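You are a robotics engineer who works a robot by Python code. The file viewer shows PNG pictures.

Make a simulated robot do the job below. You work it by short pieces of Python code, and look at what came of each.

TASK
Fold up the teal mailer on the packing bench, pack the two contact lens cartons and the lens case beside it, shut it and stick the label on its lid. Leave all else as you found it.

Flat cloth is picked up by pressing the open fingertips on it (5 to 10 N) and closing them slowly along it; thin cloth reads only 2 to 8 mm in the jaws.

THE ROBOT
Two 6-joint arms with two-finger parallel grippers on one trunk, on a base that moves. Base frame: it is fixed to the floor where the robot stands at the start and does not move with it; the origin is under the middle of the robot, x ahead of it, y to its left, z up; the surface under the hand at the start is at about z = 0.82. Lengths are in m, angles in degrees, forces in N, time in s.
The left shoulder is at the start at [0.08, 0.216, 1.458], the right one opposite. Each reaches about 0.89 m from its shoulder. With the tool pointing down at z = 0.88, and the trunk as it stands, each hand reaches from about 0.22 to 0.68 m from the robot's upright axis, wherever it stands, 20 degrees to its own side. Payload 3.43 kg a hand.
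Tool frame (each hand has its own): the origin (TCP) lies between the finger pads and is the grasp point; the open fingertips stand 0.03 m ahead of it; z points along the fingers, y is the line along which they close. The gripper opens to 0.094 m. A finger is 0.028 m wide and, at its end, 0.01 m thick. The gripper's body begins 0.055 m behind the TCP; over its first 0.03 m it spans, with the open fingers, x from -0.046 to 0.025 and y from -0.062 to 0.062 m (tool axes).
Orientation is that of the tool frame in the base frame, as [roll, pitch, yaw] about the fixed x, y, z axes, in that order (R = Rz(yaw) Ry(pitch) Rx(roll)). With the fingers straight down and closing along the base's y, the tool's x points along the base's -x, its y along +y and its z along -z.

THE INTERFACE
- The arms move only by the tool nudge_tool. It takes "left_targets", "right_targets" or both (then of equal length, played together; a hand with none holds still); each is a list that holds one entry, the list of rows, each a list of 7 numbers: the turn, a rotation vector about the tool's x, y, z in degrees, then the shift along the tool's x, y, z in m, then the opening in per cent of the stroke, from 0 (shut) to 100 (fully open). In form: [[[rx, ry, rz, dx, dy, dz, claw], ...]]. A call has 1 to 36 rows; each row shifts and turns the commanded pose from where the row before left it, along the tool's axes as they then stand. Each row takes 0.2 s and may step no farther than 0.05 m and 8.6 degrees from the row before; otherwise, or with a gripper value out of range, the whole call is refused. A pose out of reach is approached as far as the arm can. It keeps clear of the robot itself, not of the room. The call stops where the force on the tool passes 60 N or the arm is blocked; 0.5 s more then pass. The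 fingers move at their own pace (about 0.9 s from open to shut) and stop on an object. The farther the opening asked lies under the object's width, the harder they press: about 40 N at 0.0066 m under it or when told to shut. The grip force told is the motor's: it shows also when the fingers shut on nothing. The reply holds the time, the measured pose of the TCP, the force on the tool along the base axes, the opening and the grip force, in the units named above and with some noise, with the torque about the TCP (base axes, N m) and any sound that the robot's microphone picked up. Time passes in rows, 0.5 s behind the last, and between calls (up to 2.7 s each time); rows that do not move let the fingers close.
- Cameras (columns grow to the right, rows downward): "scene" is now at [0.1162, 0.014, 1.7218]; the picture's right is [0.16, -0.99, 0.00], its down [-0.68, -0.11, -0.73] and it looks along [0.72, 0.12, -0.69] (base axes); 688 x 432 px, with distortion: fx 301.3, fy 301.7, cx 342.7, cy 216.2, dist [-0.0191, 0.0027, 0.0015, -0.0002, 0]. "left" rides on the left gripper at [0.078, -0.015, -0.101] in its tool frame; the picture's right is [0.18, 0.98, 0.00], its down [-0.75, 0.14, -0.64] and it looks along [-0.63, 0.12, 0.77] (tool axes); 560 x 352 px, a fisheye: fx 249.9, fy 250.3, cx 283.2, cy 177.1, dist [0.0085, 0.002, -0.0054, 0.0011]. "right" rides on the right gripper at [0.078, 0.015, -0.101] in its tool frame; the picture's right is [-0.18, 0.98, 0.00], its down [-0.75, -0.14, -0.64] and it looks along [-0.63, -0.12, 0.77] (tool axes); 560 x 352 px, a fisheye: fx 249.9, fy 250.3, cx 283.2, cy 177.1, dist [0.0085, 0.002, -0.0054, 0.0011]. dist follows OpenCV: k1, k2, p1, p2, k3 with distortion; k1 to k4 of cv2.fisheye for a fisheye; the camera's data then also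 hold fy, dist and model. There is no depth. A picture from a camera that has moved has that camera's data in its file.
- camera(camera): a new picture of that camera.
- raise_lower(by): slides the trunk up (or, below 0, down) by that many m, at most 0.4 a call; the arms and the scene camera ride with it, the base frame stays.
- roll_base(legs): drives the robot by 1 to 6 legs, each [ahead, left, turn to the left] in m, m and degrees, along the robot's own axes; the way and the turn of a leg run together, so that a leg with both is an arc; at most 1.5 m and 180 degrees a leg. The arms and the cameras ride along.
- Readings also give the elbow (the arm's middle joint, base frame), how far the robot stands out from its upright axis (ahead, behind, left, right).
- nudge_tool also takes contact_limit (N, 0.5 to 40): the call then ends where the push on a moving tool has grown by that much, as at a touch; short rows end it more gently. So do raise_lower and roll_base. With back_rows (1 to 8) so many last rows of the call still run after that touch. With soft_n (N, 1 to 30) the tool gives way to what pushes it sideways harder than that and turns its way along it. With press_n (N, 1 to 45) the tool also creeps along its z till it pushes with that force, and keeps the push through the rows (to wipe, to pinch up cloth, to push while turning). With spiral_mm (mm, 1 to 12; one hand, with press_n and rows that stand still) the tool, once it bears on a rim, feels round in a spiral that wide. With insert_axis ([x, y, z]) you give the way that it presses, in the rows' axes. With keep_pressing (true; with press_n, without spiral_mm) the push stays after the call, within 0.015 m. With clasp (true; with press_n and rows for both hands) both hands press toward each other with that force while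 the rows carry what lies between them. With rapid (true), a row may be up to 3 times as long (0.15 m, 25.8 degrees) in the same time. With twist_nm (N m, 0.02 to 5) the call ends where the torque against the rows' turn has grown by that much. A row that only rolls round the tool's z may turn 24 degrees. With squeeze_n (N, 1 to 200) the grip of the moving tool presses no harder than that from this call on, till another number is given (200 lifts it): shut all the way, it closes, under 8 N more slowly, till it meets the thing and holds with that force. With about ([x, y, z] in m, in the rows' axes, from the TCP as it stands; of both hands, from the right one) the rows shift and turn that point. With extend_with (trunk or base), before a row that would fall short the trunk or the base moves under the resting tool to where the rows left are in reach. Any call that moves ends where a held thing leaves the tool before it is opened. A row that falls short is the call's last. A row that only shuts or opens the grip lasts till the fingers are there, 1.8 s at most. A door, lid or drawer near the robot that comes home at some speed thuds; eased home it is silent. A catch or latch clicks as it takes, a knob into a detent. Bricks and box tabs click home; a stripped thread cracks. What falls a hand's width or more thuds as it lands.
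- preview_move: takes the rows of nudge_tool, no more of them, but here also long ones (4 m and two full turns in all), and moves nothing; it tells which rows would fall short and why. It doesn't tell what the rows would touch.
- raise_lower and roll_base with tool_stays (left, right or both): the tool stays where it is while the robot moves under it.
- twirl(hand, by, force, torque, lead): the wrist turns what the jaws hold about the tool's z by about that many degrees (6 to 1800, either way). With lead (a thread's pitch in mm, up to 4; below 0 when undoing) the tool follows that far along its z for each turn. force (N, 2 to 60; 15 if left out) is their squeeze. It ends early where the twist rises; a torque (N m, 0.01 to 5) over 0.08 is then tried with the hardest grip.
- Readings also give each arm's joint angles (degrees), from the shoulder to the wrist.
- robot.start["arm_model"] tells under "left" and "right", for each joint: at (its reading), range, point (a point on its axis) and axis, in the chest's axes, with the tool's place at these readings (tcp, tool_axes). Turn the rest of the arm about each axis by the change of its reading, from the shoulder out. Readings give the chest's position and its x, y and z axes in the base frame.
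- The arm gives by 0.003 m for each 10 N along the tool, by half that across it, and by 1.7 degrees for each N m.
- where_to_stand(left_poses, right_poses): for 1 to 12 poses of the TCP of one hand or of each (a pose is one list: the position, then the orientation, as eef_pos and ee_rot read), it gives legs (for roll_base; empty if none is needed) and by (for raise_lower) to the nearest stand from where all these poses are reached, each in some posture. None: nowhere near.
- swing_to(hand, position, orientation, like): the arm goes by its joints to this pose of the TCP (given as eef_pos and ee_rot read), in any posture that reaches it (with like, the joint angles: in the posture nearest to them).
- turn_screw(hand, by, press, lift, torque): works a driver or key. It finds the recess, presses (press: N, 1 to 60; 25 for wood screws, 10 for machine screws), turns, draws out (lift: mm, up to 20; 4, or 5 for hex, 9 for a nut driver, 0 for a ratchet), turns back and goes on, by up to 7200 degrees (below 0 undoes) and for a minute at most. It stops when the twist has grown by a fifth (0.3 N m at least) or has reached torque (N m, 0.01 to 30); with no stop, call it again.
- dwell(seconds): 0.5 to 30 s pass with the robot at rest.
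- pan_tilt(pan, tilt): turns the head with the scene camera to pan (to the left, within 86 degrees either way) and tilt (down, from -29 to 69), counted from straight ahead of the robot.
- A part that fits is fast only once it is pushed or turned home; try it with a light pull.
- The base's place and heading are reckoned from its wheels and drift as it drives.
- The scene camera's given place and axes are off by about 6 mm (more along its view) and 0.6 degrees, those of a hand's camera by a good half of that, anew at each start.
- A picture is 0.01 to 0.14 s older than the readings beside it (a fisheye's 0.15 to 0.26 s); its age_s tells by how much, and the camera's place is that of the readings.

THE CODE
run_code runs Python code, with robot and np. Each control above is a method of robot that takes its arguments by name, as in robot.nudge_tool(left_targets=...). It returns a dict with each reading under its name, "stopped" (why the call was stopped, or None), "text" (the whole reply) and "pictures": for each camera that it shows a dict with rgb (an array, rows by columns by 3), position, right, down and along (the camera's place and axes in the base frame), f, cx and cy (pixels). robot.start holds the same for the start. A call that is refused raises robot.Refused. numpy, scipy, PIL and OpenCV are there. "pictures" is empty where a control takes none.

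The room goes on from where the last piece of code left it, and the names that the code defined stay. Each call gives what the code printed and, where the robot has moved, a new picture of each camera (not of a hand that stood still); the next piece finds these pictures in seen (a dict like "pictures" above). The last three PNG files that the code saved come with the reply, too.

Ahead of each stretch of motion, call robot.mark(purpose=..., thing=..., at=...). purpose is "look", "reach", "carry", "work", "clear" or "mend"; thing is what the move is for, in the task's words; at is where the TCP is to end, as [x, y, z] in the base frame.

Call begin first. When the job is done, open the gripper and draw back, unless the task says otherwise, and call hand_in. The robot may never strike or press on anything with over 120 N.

Request:
begin()

```text
The code runs in /workdir/runs/start0.
time: 0.0
left_eef_pos: [0.3405, 0.3896, 0.9828]
left_ee_rot: [179.9, 0.0, 179.9]
left_wrist_force: [0.2, 1.0, 0.5]
left_ft_torque: [-0.02, -0.02, 0.03]
left_width: 0.0939
left_finger_force: 0.1
left_joint angles: [33.6, -4.6, 0.0, 118.2, 0.0, -113.6, -33.6]
left_elbow: [0.0824, 0.2194, 1.0925]
right_eef_pos: [0.5321, -0.0156, 0.9529]
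right_ee_rot: [-180.0, -0.1, -180.0]
right_wrist_force: [0.6, 0.2, 0.2]
right_ft_torque: [-0.01, 0.01, -0.01]
right_width: 0.094
right_finger_force: 0.2
right_joint angles: [-23.9, 22.8, 0.0, 77.5, 0.0, -100.2, 23.9]
right_elbow: [0.2404, -0.1465, 1.1387]
trunk travel left (down, up): [-0.79, 0.05]
robot x, y, heading: [0.0013, -0.001, -0.1]
stands out: [0.581, 0.332, 0.451, 0.308]
chest position: [0.0003, 0.0006, 1.4579]
chest axes: [[1.0, 0.0, -0.0002], [0.0, 1.0, -0.0001], [0.0002, 0.0001, 1.0]]
head pan, tilt: [9.2, 43.3]
at 0 s; pictures: scene, right, left
```

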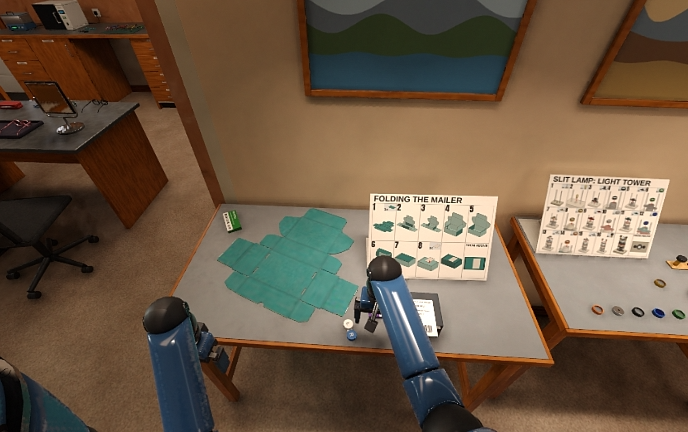

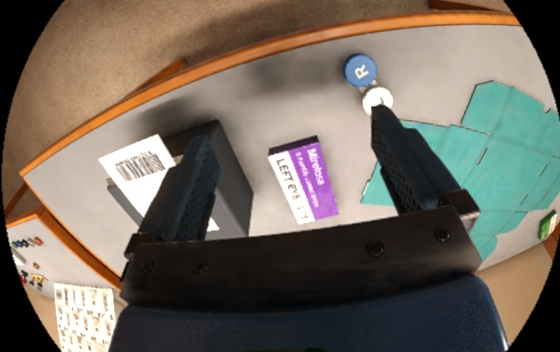

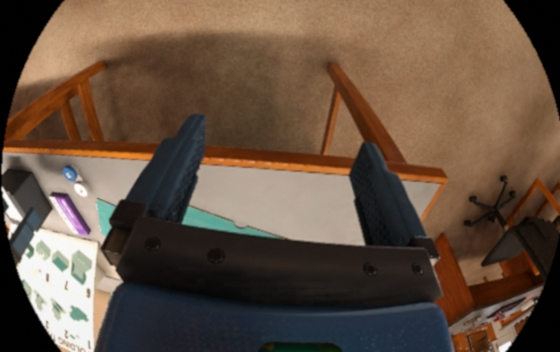

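```python
import numpy as np, cv2, os
from PIL import Image
print(robot.start.keys())
print(robot.start['text'][:3000])
for k,v in robot.start['pictures'].items():
    print(k,{kk:(vv if kk!='rgb' else vv.shape) for kk,vv in v.items()})
print(robot.start['arm_model'])
def save(img,name,box=None,scale=1):
    im=Image.fromarray(img)
    if box: im=im.crop(box)
    if scale!=1: im=im.resize((int(im.width*scale),int(im.height*scale)),Image.LANCZOS)
    im.save(name)
S=robot.start['pictures']['scene']['rgb']
save(S,'a.png',(360,185,510,295),8)
save(S,'b.png',(200,190,460,360),5)
print(os.getcwd(),os.listdir('.'))
```

```text
dict_keys(['stopped', 'text', 'time', 'left_eef_pos', 'left_ee_rot', 'left_wrist_force', 'left_ft_torque', 'left_width', 'left_finger_force', 'left_joint angles', 'left_elbow', 'right_eef_pos', 'right_ee_rot', 'right_wrist_force', 'right_ft_torque', 'right_width', 'right_finger_force', 'right_joint angles', 'right_elbow', 'trunk travel left (down, up)', 'robot x, y, heading', 'stands out', 'chest position', 'chest axes', 'head pan, tilt', 'pictures', 'arm_model'])
time: 0.0
left_eef_pos: [0.3405, 0.3896, 0.9828]
left_ee_rot: [179.9, 0.0, 179.9]
left_wrist_force: [0.2, 1.0, 0.5]
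left_ft_torque: [-0.02, -0.02, 0.03]
left_width: 0.0939
left_finger_force: 0.1
left_joint angles: [33.6, -4.6, 0.0, 118.2, 0.0, -113.6, -33.6]
left_elbow: [0.0824, 0.2194, 1.0925]
right_eef_pos: [0.5321, -0.0156, 0.9529]
right_ee_rot: [-180.0, -0.1, -180.0]
right_wrist_force: [0.6, 0.2, 0.2]
right_ft_torque: [-0.01, 0.01, -0.01]
right_width: 0.094
right_finger_force: 0.2
right_joint angles: [-23.9, 22.8, 0.0, 77.5, 0.0, -100.2, 23.9]
right_elbow: [0.2404, -0.1465, 1.1387]
trunk travel left (down, up): [-0.79, 0.05]
robot x, y, heading: [0.0013, -0.001, -0.1]
stands out: [0.581, 0.332, 0.451, 0.308]
chest position: [0.0003, 0.0006, 1.4579]
chest axes: [[1.0, 0.0, -0.0002], [0.0, 1.0, -0.0001], [0.0002, 0.0001, 1.0]]
head pan, tilt: [9.2, 43.3]
scene {'position': array([0.1162, 0.014 , 1.7218]), 'right': array([ 0.1594, -0.9872,  0.    ]), 'down': array([-0.6767, -0.1093, -0.7281]), 'along': array([ 0.7188,  0.116 , -0.6855]), 'f': 301.3, 'cx': 342.7, 'cy': 216.2, 'fy': 301.7, 'dist': array([-0.0191,  0.0027,  0.0015, -0.0002,  0.    ]), 'model': 'radial', 'age_s': 0.024, 'rgb': (432, 688, 3)}
right {'position': array([ 0.4528, -0.0019,  1.0537]), 'right': array([1.842e-01, 9.829e-01, 3.000e-04]), 'down': array([ 0.7543, -0.1416,  0.6411]), 'along': array([ 0.6302, -0.1179, -0.7675]), 'f': 249.9, 'cx': 283.2, 'cy': 177.1, 'fy': 250.3, 'dist': array([ 0.0085,  0.002 , -0.0054,  0.0011]), 'model': 'fisheye', 'age_s': 0.227, 'rgb': (352, 560, 3)}
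left {'position': array([0.2635, 0.3763, 1.0824]), 'right': array([-0.1854,  0.9827, -0.0011]), 'down': array([0.7538, 0.1429, 0.6414]), 'along': array([ 0.6304,  0.118 , -0.7672]), 'f': 249.9, 'cx': 283.2, 'cy': 177.1, 'fy': 250.3, 'dist': array([ 0.0085,  0.002 , -0.0054,  0.0011]), 'model': 'fisheye', 'age_s': 0.223, 'rgb': (352, 560, 3)}
{'left': {'at': [33.6, -4.61, 0.0, 118.22, -0.01, -113.6, -33.62], 'range': [[-107.0, 107.0], [-66.0, 124.0], [0.0, 0.0], [2.0, 147.0], [-164.0, 164.0], [-115.0, 115.0], [-172.0, 172.0]], 'point': [[0.0797, 0.2155, 0.1021], [0.0797, 0.2155, 0.0002], [0.0725, 0.2107, -0.1081], [0.0863, 0.2198, -0.364], [0.1762, 0.2796, -0.3572], [0.341, 0.3891, -0.2707], [0.341, 0.3891, -0.3407]], 'axis': [[-0.0002, -0.0001, 1.0], [0.5534, -0.8329, 0.0], [0.0, 0.0, 0.0], [0.5534, -0.8329, 0.0], [-0.7631, -0.507, -0.4007], [0.5535, -0.8329, -0.0002], [-0.0002, -0.0003, 1.0]], 'slides': [False, False, False, False, False, False, False], 'tcp': [0.341, 0.3891, -0.4757], 'tool_axes': [[-1.0, 0.0003, -0.0002], [0.0003, 1.0, 0.0003], [0.0002, 0.0003, -1.0]]}, 'right': {'at': [-23.95, 22.77, 0.0, 77.47, 0.0, -100.24, 23.95], 'range': [[-107.0, 107.0], [-66.0, 124.0], [0.0, 0.0], [2.0, 147.0], [-164.0, 164.0], [-115.0, 115.0], [-172.0, 172.0]], 'point': [[0.0797, -0.2157, 0.1021], [0.0797, -0.2157, 0.0002], [0.1182, -0.1986, -0.1], [0.2392, -0.1449, -0.3196], [0.3366, -0.1017, -0.338], [0.5308, -0.0154, -0.2995], [0.5308, -0.0154, -0.3695]], 'axis': [[0.0002, 0.0001, -1.0], [0.4059, -0.9139, 0.0], [0.0, 0.0, 0.0], [0.4059, -0.9139, 0.0], [0.8993, 0.3995, 0.178], [0.4059, -0.9139, 0.0001], [0.0002, 0.0, -1.0]], 'slides': [False, False, False, False, False, False, False], 'tcp': [0.5308, -0.0154, -0.5045], 'tool_axes': [[-1.0, 0.0, -0.0002], [0.0, 1.0, 0.0], [0.0002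, 0.0, -1.0]]}}
/workdir/runs/start0 ['now.json', '.link', '.new', 'a.png', '.mark', '.shown', 'printed.txt', 'pics', 'b.png']
at 0 s; pictures: a.png, b.png
```

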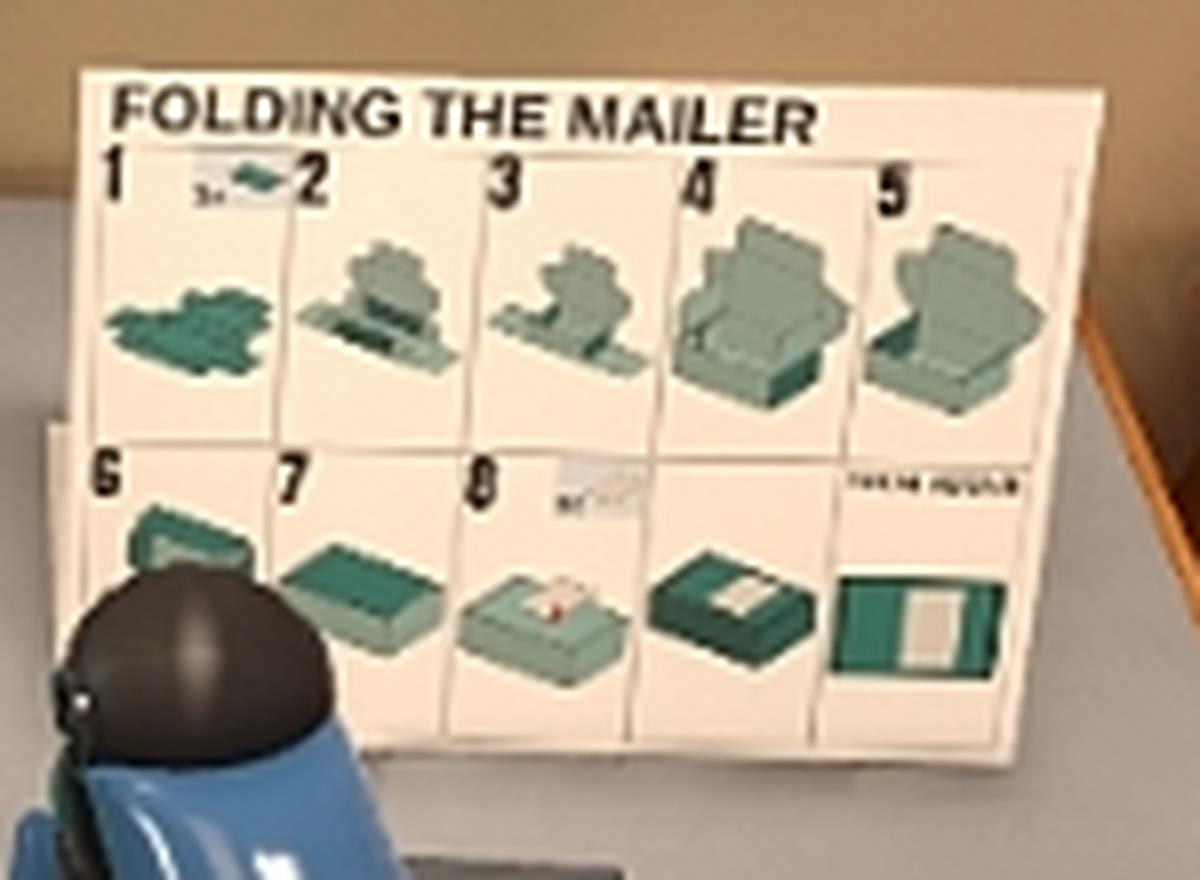

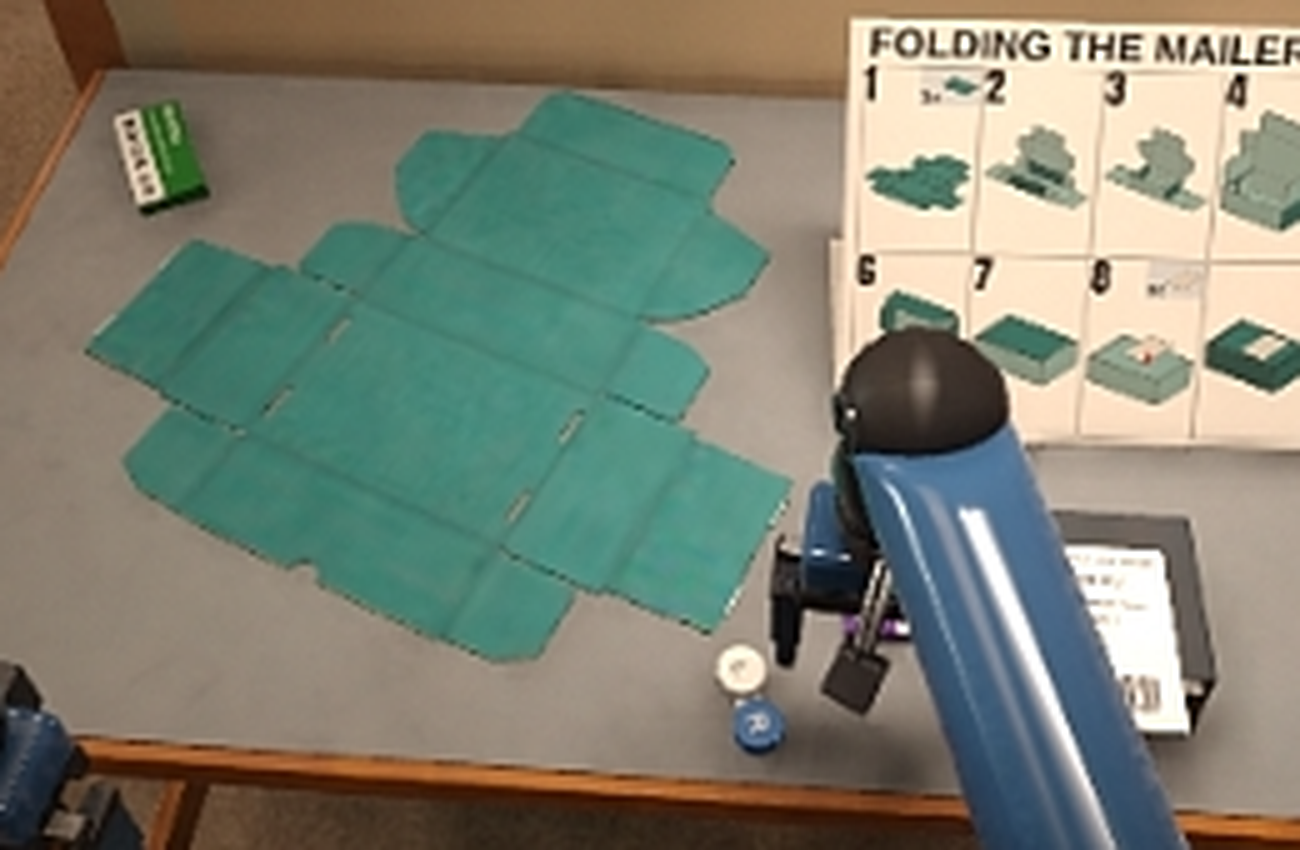

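```python
from scipy.spatial.transform import Rotation as Rot
def proj(c,P):
    P=np.asarray(P,float); sh=P.shape[:-1]; P=P.reshape(-1,3)-c['position']
    x=P@c['right'];y=P@c['down'];z=P@c['along']
    d=c['dist']
    if c['model']=='fisheye':
        r=np.hypot(x,y);th=np.arctan2(r,z)
        td=th*(1+d[0]*th**2+d[1]*th**4+d[2]*th**6+d[3]*th**8)
        s=td/np.maximum(r,1e-9); u=x*s;v=y*s
    else:
        x=x/z;y=y/z;r2=x*x+y*y
        k=1+d[0]*r2+d[1]*r2**2+d[4]*r2**3
        u=x*k+2*d[2]*x*y+d[3]*(r2+2*x*x); v=y*k+d[2]*(r2+2*y*y)+2*d[3]*x*y
    return np.stack([u*c['f']+c['cx'],v*c['fy']+c['cy']],-1).reshape(sh+(2,))
def ray(c,uv):
    K=np.array([[c['f'],0,c['cx']],[0,c['fy'],c['cy']],[0,0,1.]])
    if c['model']=='fisheye':
        u=(uv[0]-c['cx'])/c['f'];v=(uv[1]-c['cy'])/c['fy'];td=np.hypot(u,v);th=td;d=c['dist']
        for i in range(20):
            th=td/(1+d[0]*th**2+d[1]*th**4+d[2]*th**6+d[3]*th**8)
        s=np.sin(th)/max(td,1e-9); r=np.array([u*s,v*s,np.cos(th)])
    else:
        p=cv2.undistortPoints(np.array([[uv]],float),K,c['dist'])[0,0]; r=np.array([p[0],p[1],1.])
    r=r[0]*c['right']+r[1]*c['down']+r[2]*c['along']
    return r/np.linalg.norm(r)
def bp(c,uv,z):
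    r=ray(c,uv);t=(z-c['position'][2])/r[2];return c['position']+t*r
def tri(*cs):
    A=np.zeros((3,3));b=np.zeros(3)
    for c,uv in cs:
        r=ray(c,uv);M=np.eye(3)-np.outer(r,r);A+=M;b+=M@c['position']
    p=np.linalg.solve(A,b)
    return p,[np.round(proj(c,p)-np.array(uv),1) for c,uv in cs]
def top(c,name,x0,x1,y0,y1,z,res=0.0008,grid=0.05,img=None):
    xs=np.arange(x1,x0,-res);ys=np.arange(y1,y0,-res)
    X,Y=np.meshgrid(xs,ys,indexing='ij')
    uv=proj(c,np.stack([X,Y,np.full_like(X,z)],-1)).astype(np.float32)
    im=cv2.remap(c['rgb'] if img is None else img,uv[...,0],uv[...,1],cv2.INTER_CUBIC)
    im=np.ascontiguousarray(im)
    if grid:
        o=im.copy()
        for x in np.arange(np.ceil(x0/grid)*grid,x1,grid):
            r=int(round((x1-x)/res));cv2.line(o,(0,r),(im.shape[1],r),(255,255,0),1)
        for y in np.arange(np.ceil(y0/grid)*grid,y1,grid):
            r=int(round((y1-y)/res));cv2.line(o,(r,0),(r,im.shape[0]),(255,255,0),1)
        im=cv2.addWeighted(im,0.75,o,0.25,0)
        for x in np.arange(np.ceil(x0/grid)*grid,x1,grid):
            r=int(round((x1-x)/res));cv2.putText(im,'%.2f'%x,(2,r-2),0,0.4,(255,0,0),1)
        for y in np.arange(np.ceil(y0/grid)*grid,y1,grid):
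            r=int(round((y1-y)/res));cv2.putText(im,'%.2f'%y,(r+2,12),0,0.4,(255,0,0),1)
    if name: Image.fromarray(im).save(name)
    return im
def avgpic(cam,n=6):
    ps=[robot.camera(camera=cam)['pictures'][cam] for i in range(n)]
    c=dict(ps[-1]); c['rgb']=np.clip(np.mean([p['rgb'].astype(float) for p in ps],0),0,255).round().astype(np.uint8)
    return c
S0=avgpic('scene',8); R0=avgpic('right',6); L0=avgpic('left',6)
top(S0,'a.png',0.40,1.08,-0.3,0.75,0.82)
save(R0['rgb'],'b.png',None,2.5)
save(L0['rgb'],'c.png',None,2.5)
```

```text
at 0 s; pictures: a.png, b.png, c.png
```

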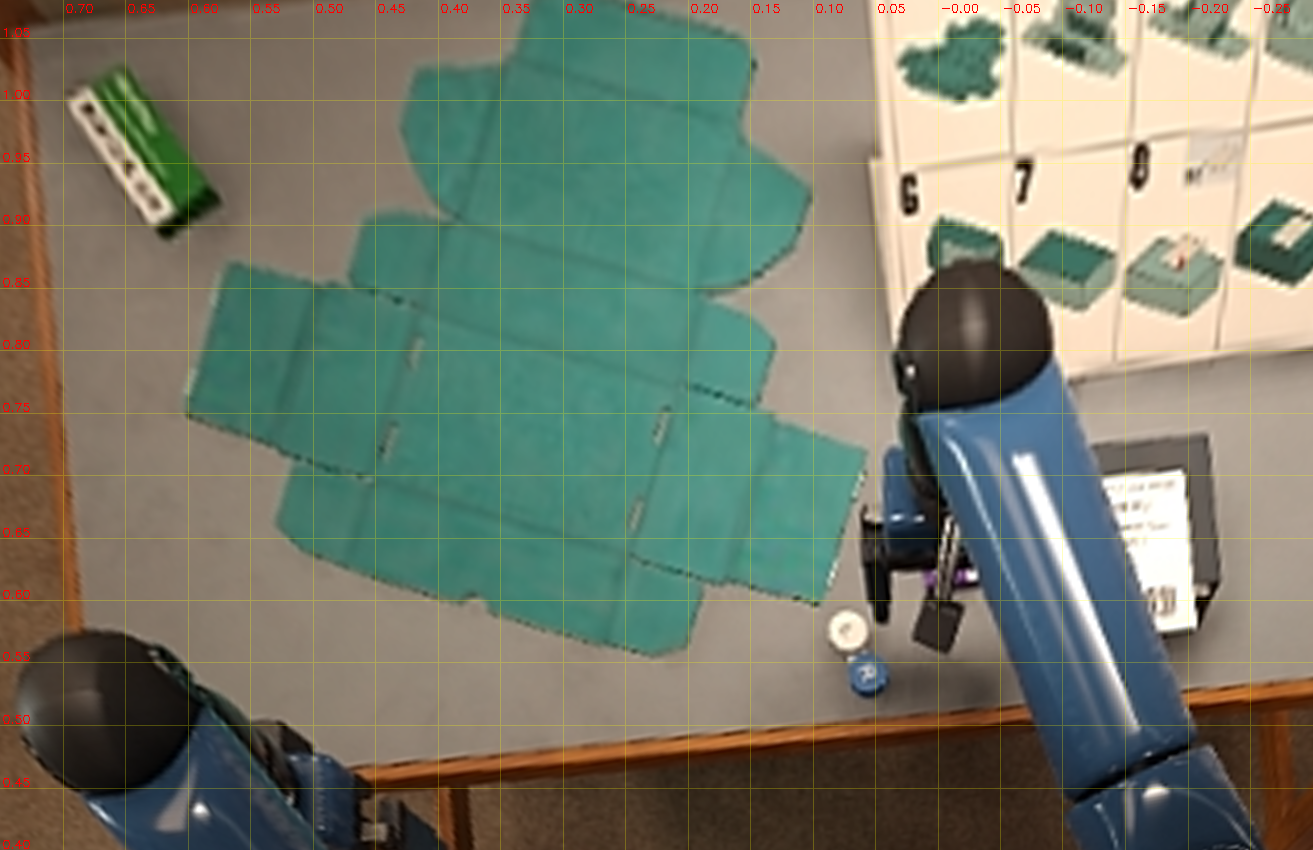

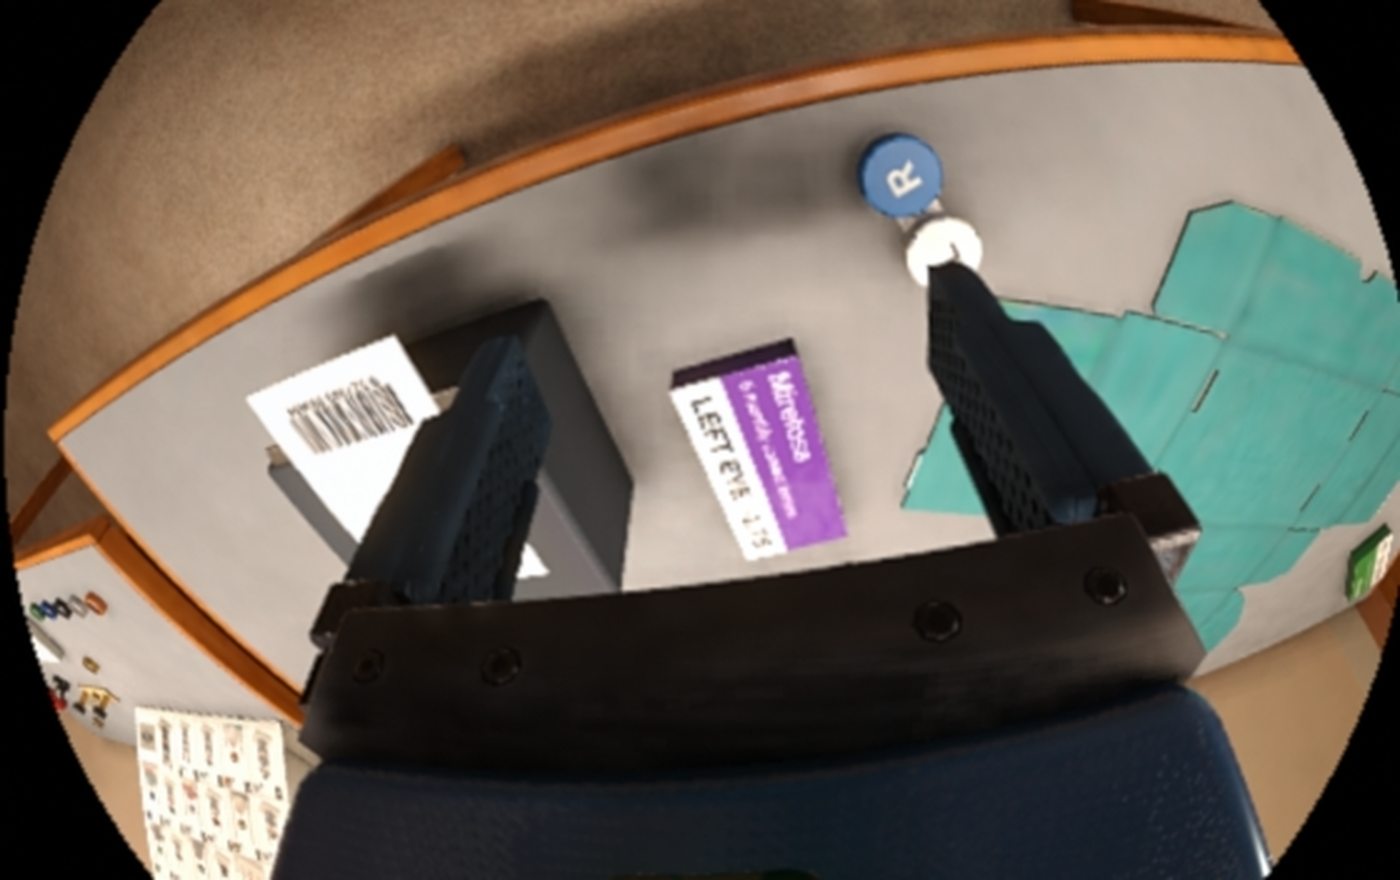

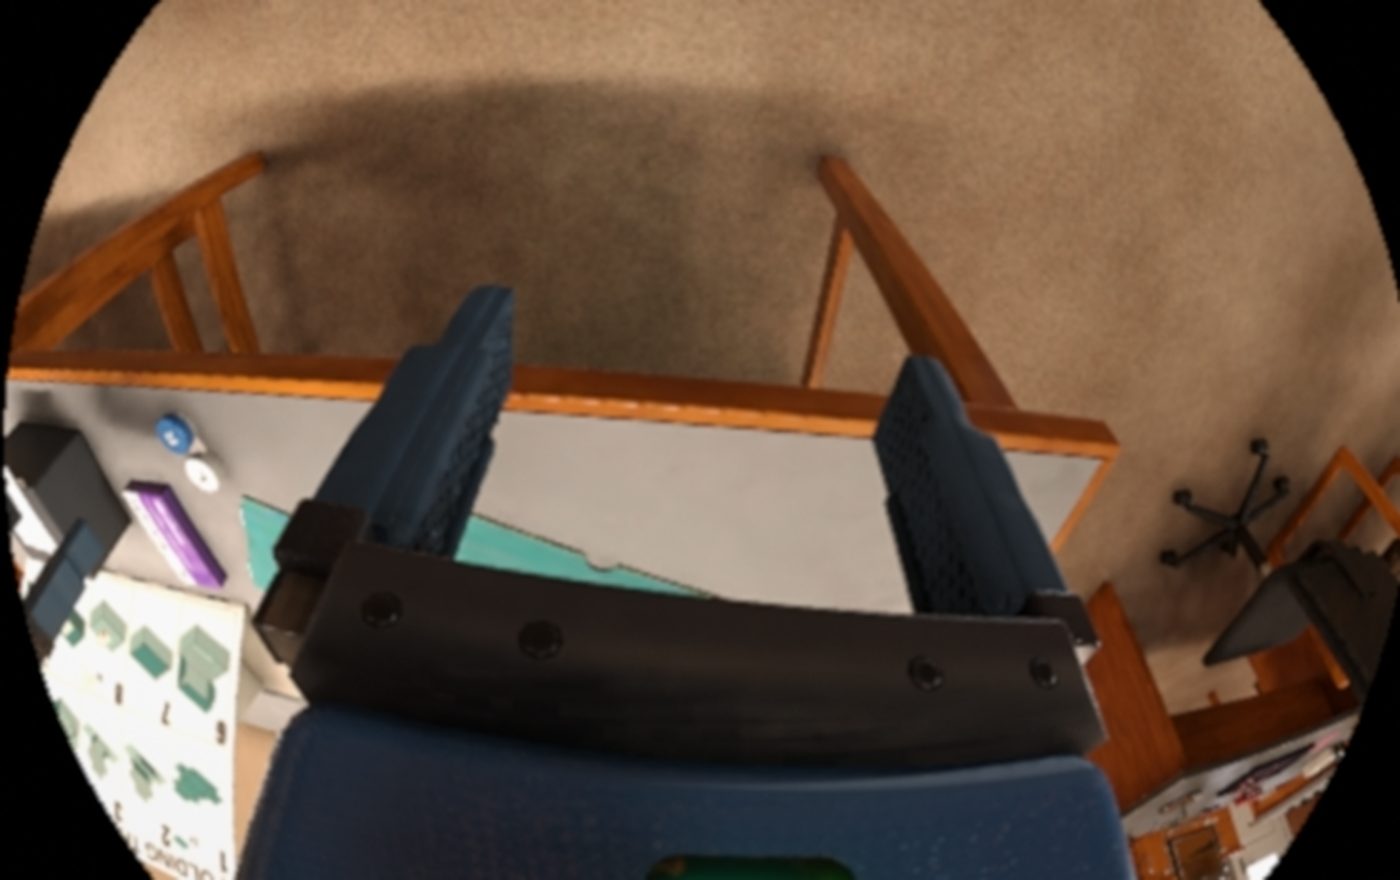

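```python
a=top(S0,None,0.45,0.90,-0.05,0.50,0.82,res=0.0008)
b=top(R0,None,0.45,0.90,-0.05,0.50,0.82,res=0.0008)
Image.fromarray(np.hstack([a,b])).save('a.png')
save(S0['rgb'],'b.png',(210,200,370,330),8)
save(R0['rgb'],'c.png',(340,60,560,280),5)
```

```text
at 0 s; pictures: a.png, b.png, c.png
```

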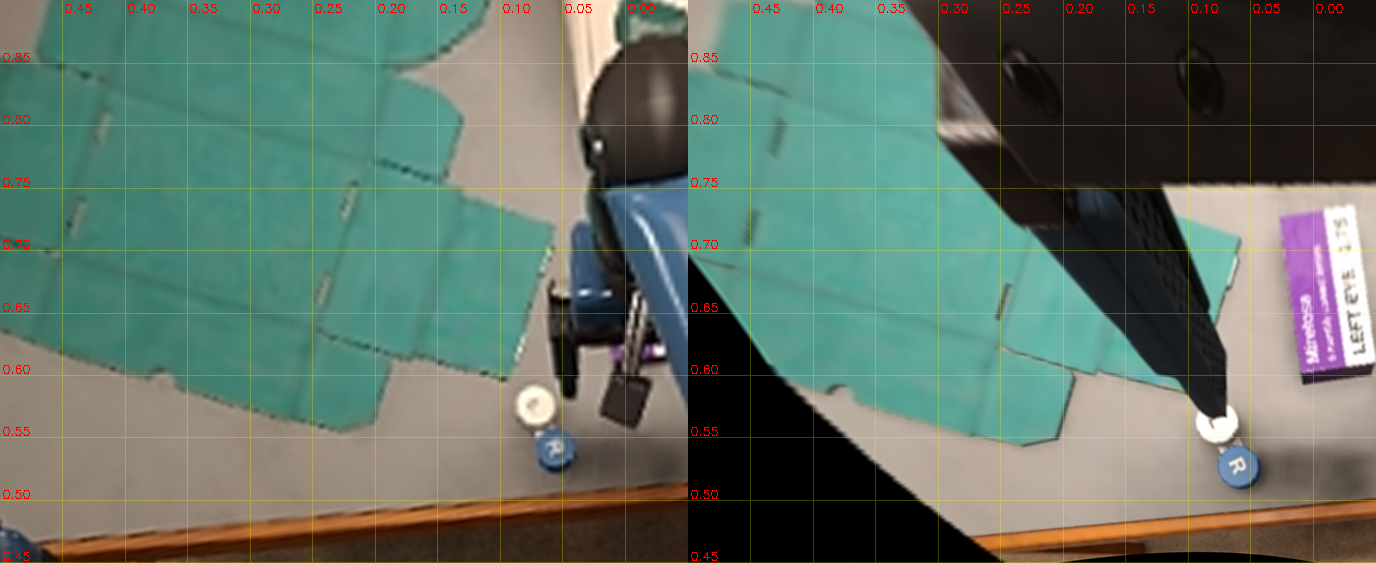

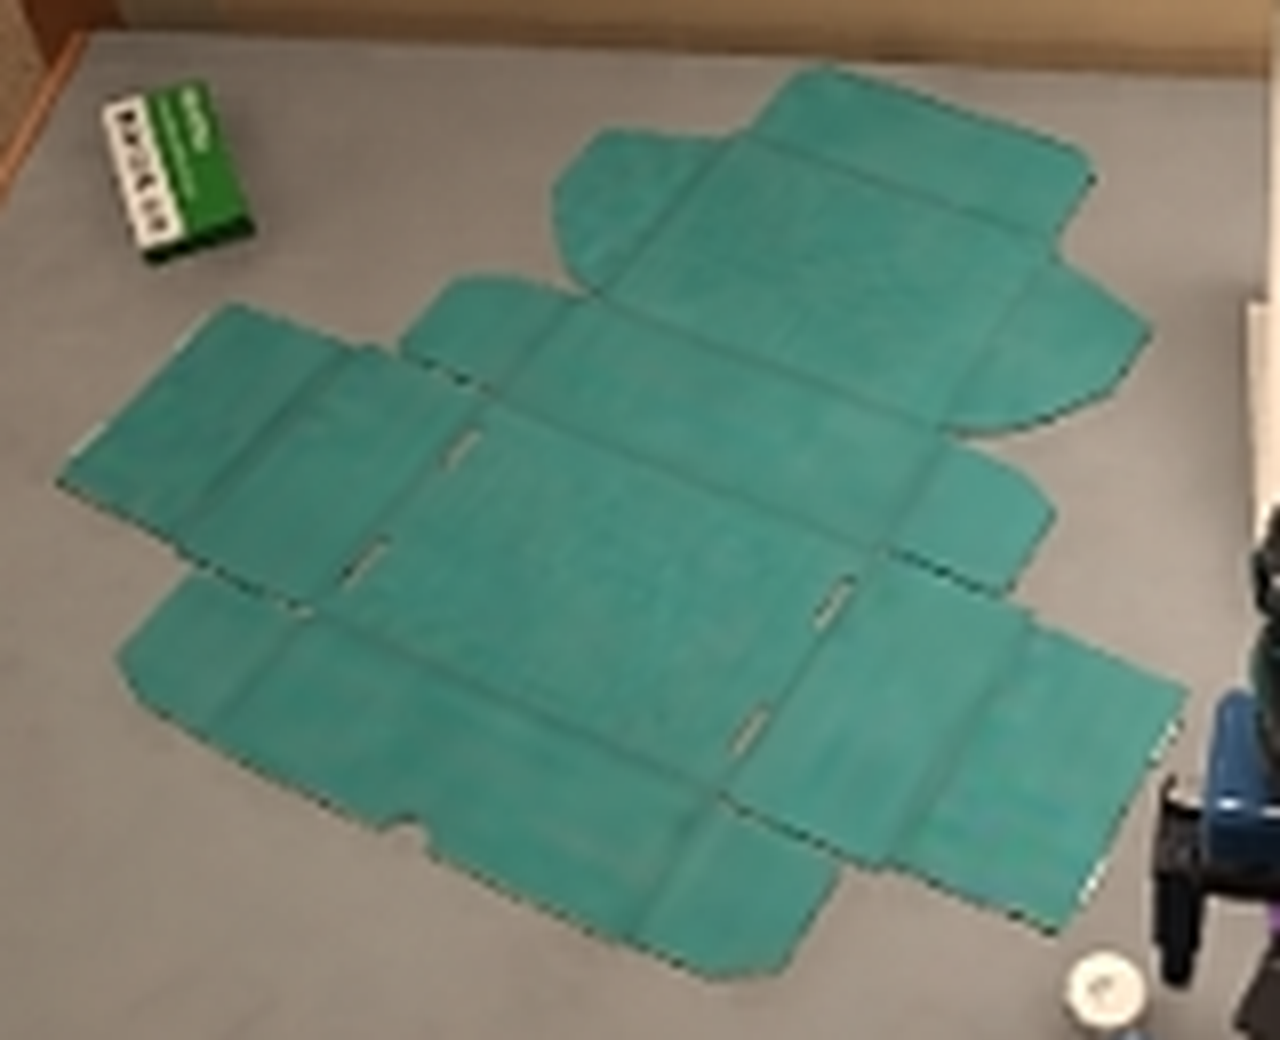

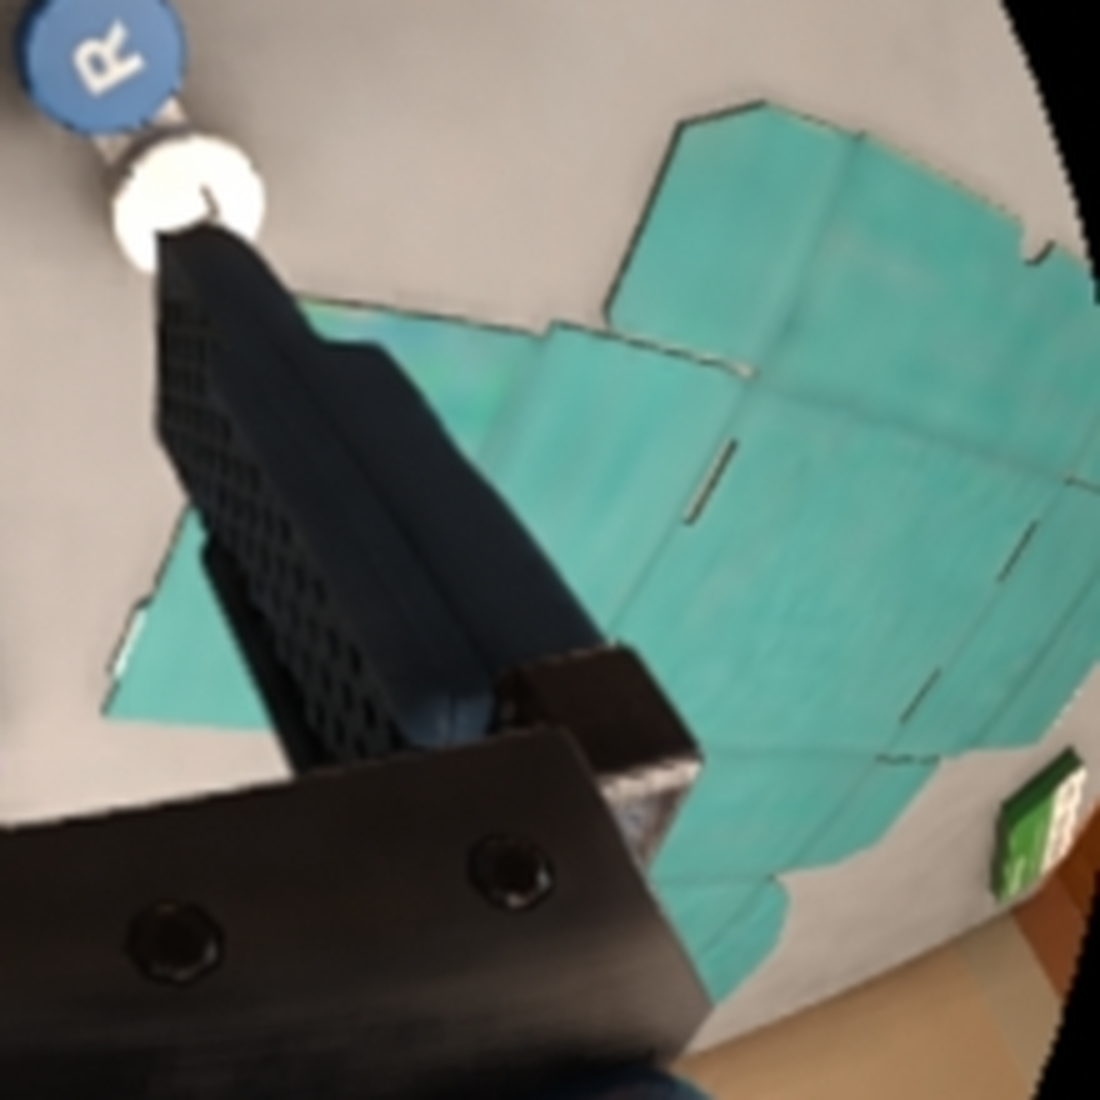

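```python
robot.mark(purpose="look",thing="packing bench",at=[0.5321,-0.0156,0.9529])
r=robot.pan_tilt(pan=0,tilt=62)
print(r['text'])
S1=avgpic('scene',6)
save(S1['rgb'],'a.png',None,2)
print({k:v for k,v in S1.items() if k!='rgb'})
```

```text
time: 1.2
left_eef_pos: [0.3404, 0.3895, 0.9829]
left_ee_rot: [179.9, 0.0, 179.9]
left_wrist_force: [0.1, -0.3, 0.1]
left_ft_torque: [-0.01, 0.04, 0.0]
left_width: 0.0939
left_finger_force: 0.0
left_joint angles: [33.6, -4.6, 0.0, 118.2, 0.0, -113.6, -33.6]
left_elbow: [0.0824, 0.2194, 1.0925]
right_eef_pos: [0.532, -0.0156, 0.9529]
right_ee_rot: [-180.0, -0.1, -180.0]
right_wrist_force: [-0.3, -0.1, 0.5]
right_ft_torque: [0.0, 0.0, 0.01]
right_width: 0.094
right_finger_force: 0.0
right_joint angles: [-24.0, 22.8, 0.0, 77.5, 0.0, -100.2, 24.0]
right_elbow: [0.2404, -0.1465, 1.1387]
trunk travel left (down, up): [-0.79, 0.05]
robot x, y, heading: [0.0013, -0.001, -0.1]
stands out: [0.581, 0.332, 0.451, 0.308]
chest position: [0.0001, 0.0006, 1.4579]
chest axes: [[1.0, 0.0, -0.0001], [0.0, 1.0, -0.0001], [0.0001, 0.0001, 1.0]]
head pan, tilt: [0.0, 62.1]
{'position': array([9.7200e-02, 1.0000e-04, 1.6964e+00]), 'right': array([-6.e-04, -1.e+00,  1.e-04]), 'down': array([-8.835e-01,  5.000e-04, -4.684e-01]), 'along': array([ 4.684e-01, -3.000e-04, -8.835e-01]), 'f': 301.3, 'cx': 342.7, 'cy': 216.2, 'fy': 301.7, 'dist': array([-0.0191,  0.0027,  0.0015, -0.0002,  0.    ]), 'model': 'radial', 'age_s': 0.047}
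at 1 s; pictures: scene, a.png
```

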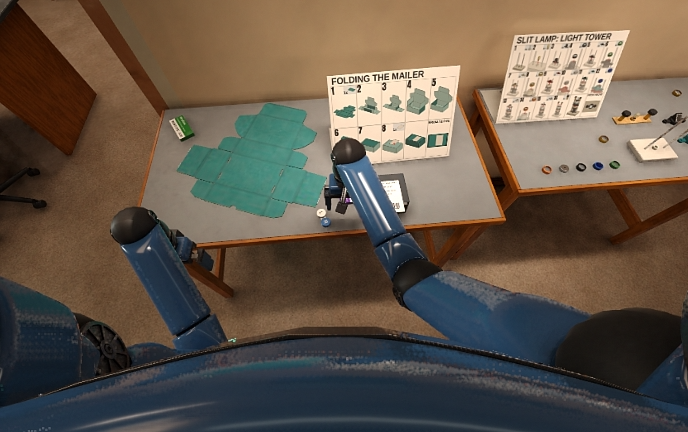

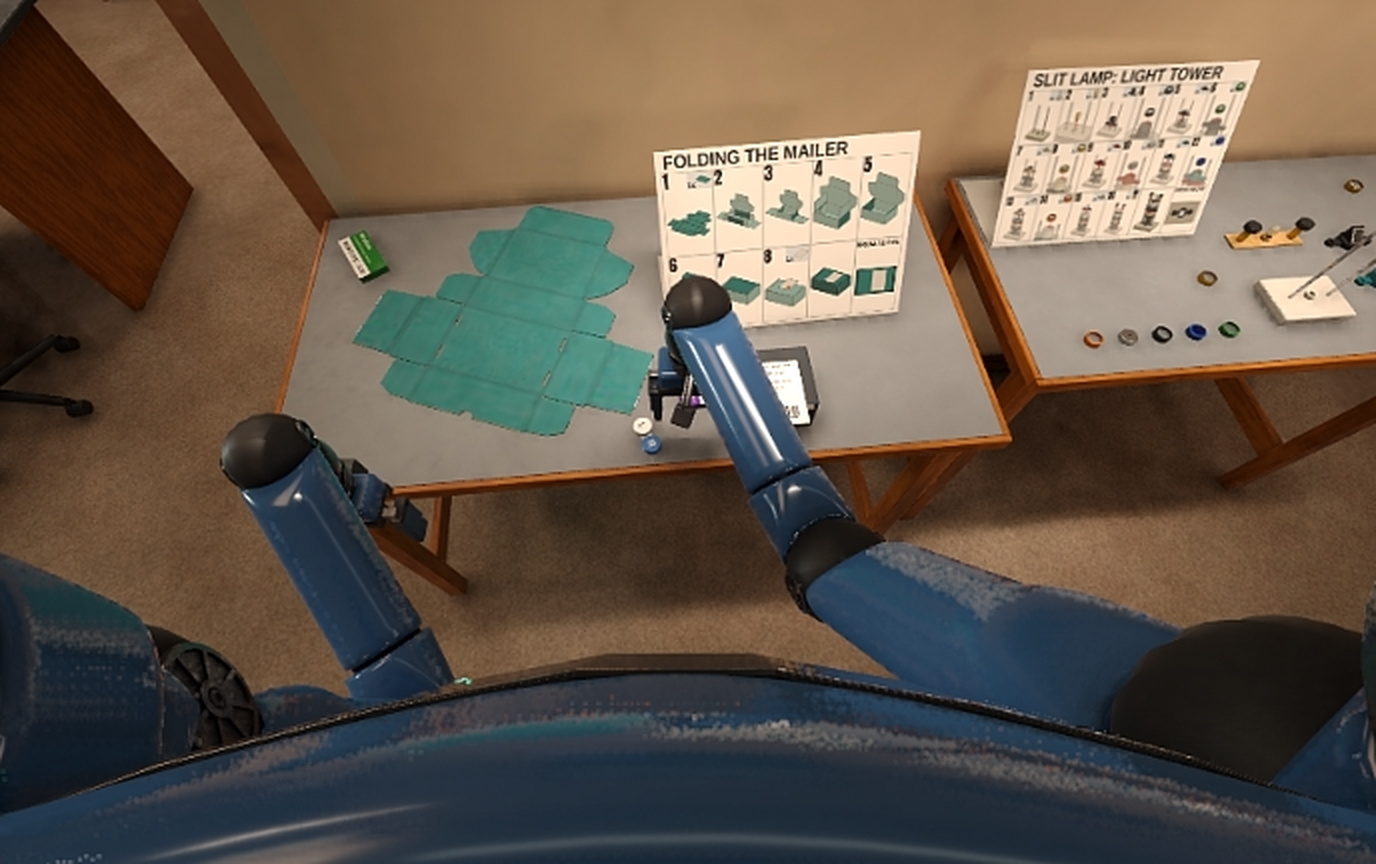

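```python
np.set_printoptions(precision=4,suppress=True,linewidth=160)
for n,uv,z in [('BL',(164,110),.82),('FR',(505,219),.82),('edgeL',(200,244),.82),('leftedge',(138,203),.82),('footFL',(231,297),0),('footFR',(440,266),0),('sheetBL',(333,167),.82),('sheetBR',(450,156),.82),('green',(181,127),.84)]:
    print(n,bp(S1,uv,z))
print('L cam foot',bp(L0,(830/2.5,160/2.5),0),bp(L0,(262/2.5,158/2.5),0),'corner',bp(L0,(1117/2.5,443/2.5),.82))
AM=robot.start['arm_model']
def fk(hand,q,full=False):
    m=AM[hand]; T=np.eye(4); pts=[];axs=[]
    for i in range(7):
        p=np.array(m['point'][i]);a=np.array(m['axis'][i])
        pts.append(T[:3,:3]@p+T[:3,3]);axs.append(T[:3,:3]@a)
        if i==2: continue
        R=Rot.from_rotvec(a/np.linalg.norm(a)*np.radians(q[i]-m['at'][i])).as_matrix()
        M=np.eye(4);M[:3,:3]=R;M[:3,3]=p-R@p;T=T@M
    p=T[:3,:3]@np.array(m['tcp'])+T[:3,3];R=T[:3,:3]@np.array(m['tool_axes']).T
    return (p,R,np.array(pts),np.array(axs)) if full else (p,R)
def ik(hand,p,R,q0,it=60):
    q=np.array(q0,float);rg=np.array(AM[hand]['range'])
    for k in range(it):
        pp,RR,pts,axs=fk(hand,q,True)
        e=np.r_[p-pp,0.3*Rot.from_matrix(R@RR.T).as_rotvec()]
        if np.linalg.norm(e)<1e-4:break
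        J=np.array([np.r_[np.cross(axs[i],pp-pts[i]),0.3*axs[i]] for i in range(7)]).T
        dq=np.degrees(J.T@np.linalg.solve(J@J.T+1e-4*np.eye(6),e))
        dq*=min(1,15/np.abs(dq).max())
        q=np.clip(q+dq,rg[:,0],rg[:,1])
    return q,np.linalg.norm(e)
for h in ['left','right']:
    print(h,fk(h,robot.start[h+'_joint angles']))
    p,R,pts,axs=fk(h,[0,0,0,90,0,0,0],True);print(p,R,pts,axs)
top(S1,'a.png',0.38,1.2,-0.65,0.8,0.82,res=0.0011)
```

```text
BL [1.0551 0.7315 0.82  ]
FR [ 0.5516 -0.5351  0.82  ]
edgeL [0.4634 0.4495 0.82  ]
leftedge [0.6138 0.6957 0.82  ]
footFL [0.4865 0.6248 0.    ]
footFR [ 0.6661 -0.5717  0.    ]
sheetBL [0.7625 0.0347 0.82  ]
sheetBR [ 0.8136 -0.3972  0.82  ]
green [0.9406 0.6222 0.84  ]
L cam foot [0.4844 0.6327 0.    ] [ 0.5938 -0.4656  0.    ] corner [0.4307 0.6732 0.82  ]
left (array([ 0.3411,  0.3891, -0.4758]), array([[-1.    ,  0.    ,  0.0001],
       [ 0.    ,  1.    ,  0.0001],
       [-0.0001,  0.0001, -1.    ]]))
[ 0.6394  0.2155 -0.3992] [[ 0.0001  0.      1.    ]
 [ 0.0002  1.     -0.    ]
 [-1.      0.0002  0.0001]] [[ 0.0797  0.2155  0.1021]
 [ 0.0797  0.2155  0.0002]
 [ 0.0798  0.2155 -0.1084]
 [ 0.1168  0.2155 -0.3622]
 [ 0.2185  0.2156 -0.3992]
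 [ 0.4344  0.2156 -0.3992]
 [ 0.5044  0.2155 -0.3992]] [[-0.0002 -0.0001  1.    ]
 [ 0.     -1.     -0.0001]
 [ 0.      0.      0.    ]
 [ 0.     -1.     -0.0001]
 [-1.      0.     -0.0002]
 [ 0.     -1.     -0.0002]
 [-1.      0.     -0.0001]]
right (array([ 0.5314, -0.0156, -0.5041]), array([[-1.    , -0.    ,  0.0018],
       [ 0.    ,  1.    ,  0.0007],
       [-0.0018,  0.0007, -1.    ]]))
[ 0.6394 -0.2157 -0.3992] [[ 0.0002 -0.      1.    ]
 [-0.      1.      0.    ]
 [-1.     -0.      0.0002]] [[ 0.0797 -0.2157  0.1021]
 [ 0.0797 -0.2157  0.0002]
 [ 0.0798 -0.2157 -0.1085]
 [ 0.1168 -0.2157 -0.3622]
 [ 0.2184 -0.2158 -0.3993]
 [ 0.4344 -0.2157 -0.3992]
 [ 0.5044 -0.2157 -0.3992]] [[ 0.0002  0.0001 -1.    ]
 [-0.     -1.     -0.0001]
 [ 0.      0.      0.    ]
 [-0.     -1.     -0.0001]
 [ 1.      0.      0.0002]
 [-0.     -1.      0.    ]
 [ 1.      0.      0.0002]]
at 1 s; pictures: a.png
```

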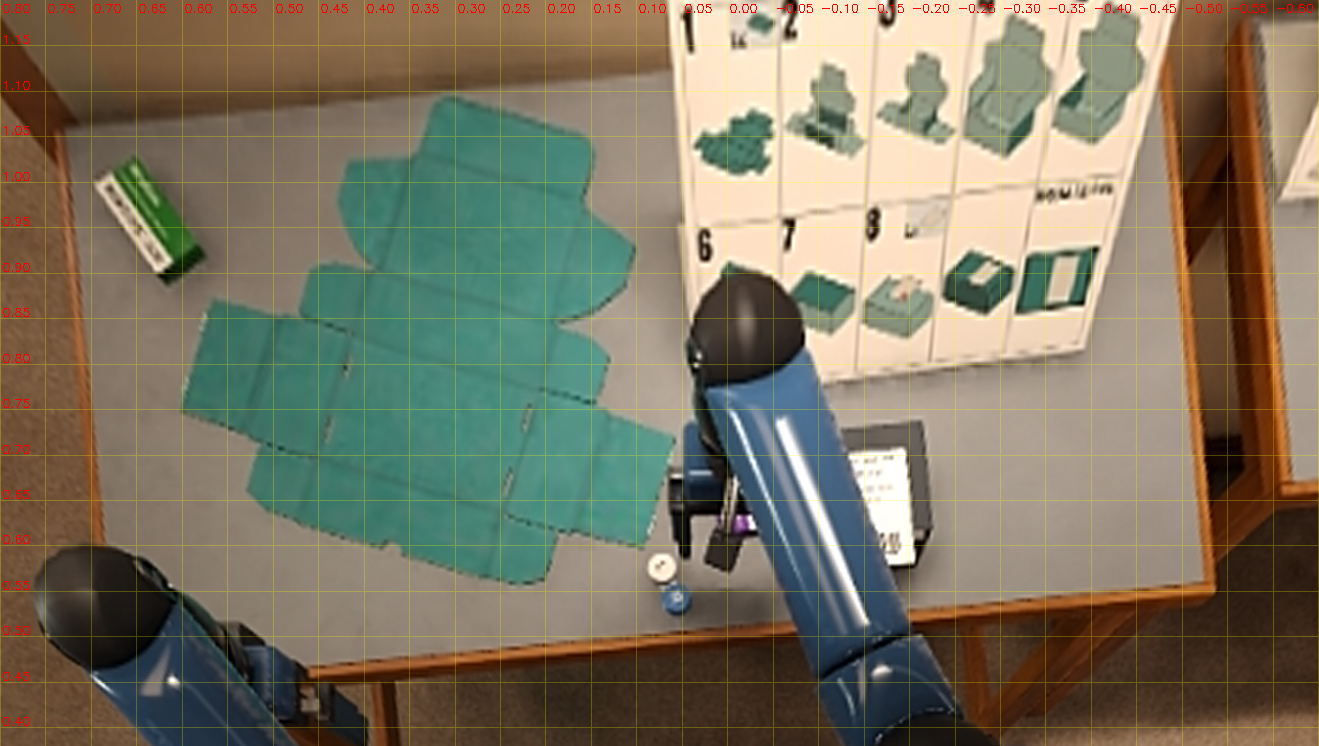

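```python
def RPY(e): return Rot.from_euler('xyz',e,degrees=True).as_matrix()
def plane(c,O,A,B,ar,br,res,img=None):
    a=np.arange(ar[0],ar[1],res);b=np.arange(br[0],br[1],res)
    P=np.array(O)[None,None]+a[None,:,None]*np.array(A)+b[:,None,None]*np.array(B)
    uv=proj(c,P).astype(np.float32)
    return cv2.remap(c['rgb'] if img is None else img,uv[...,0],uv[...,1],cv2.INTER_CUBIC)
def toolcam(h,c):
    s=-1 if h=='left' else 1
    d=dict(c);p=np.array(robot.start[h+'_eef_pos']);R=RPY(robot.start[h+'_ee_rot']);c0=robot.start['pictures'][h]
    d['position']=R.T@(c0['position']-p)
    for k in ['right','down','along']: d[k]=R.T@c0[k]
    return d
def gam(im,g=0.45): return (255*(im/255.)**g).astype(np.uint8)
ims=[]
for h,c in [('right',R0),('left',L0)]:
    d=toolcam(h,c);print(d['position'],d['right'],d['down'],d['along'])
    for y in [0.047,-0.047]:
        im=np.ascontiguousarray(plane(d,[0,y,0],[1,0,0],[0,0,1],(-0.035,0.035),(-0.07,0.05),0.0002,gam(c['rgb'])))
        for x in [-.014,0,.014]: cv2.line(im,(int((x+.035)/.0002),0),(int((x+.035)/.0002),600),(255,0,0),1)
        for z in [0,0.03]: cv2.line(im,(0,int((z+.07)/.0002)),(350,int((z+.07)/.0002)),(255,0,0),1)
        ims.append(im)
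Image.fromarray(np.hstack(ims)).save('a.png')
save(gam(L0['rgb']),'b.png',(100,100,460,290),4)
save(np.hstack([gam(S0['rgb'],.7)[270:400,160:260],gam(S0['rgb'],.7)[240:370,330:430]]),'c.png',None,7)
```

```text
[ 0.0795  0.0137 -0.1007] [-0.1842  0.9829 -0.0006] [-0.7532 -0.1416 -0.6424] [-0.6315 -0.1179  0.7664]
[ 0.077  -0.0133 -0.0996] [0.1871 0.9824 0.0028] [-0.7535  0.1453 -0.6411] [-0.6302  0.1178  0.7674]
at 1 s; pictures: a.png, b.png, c.png
```

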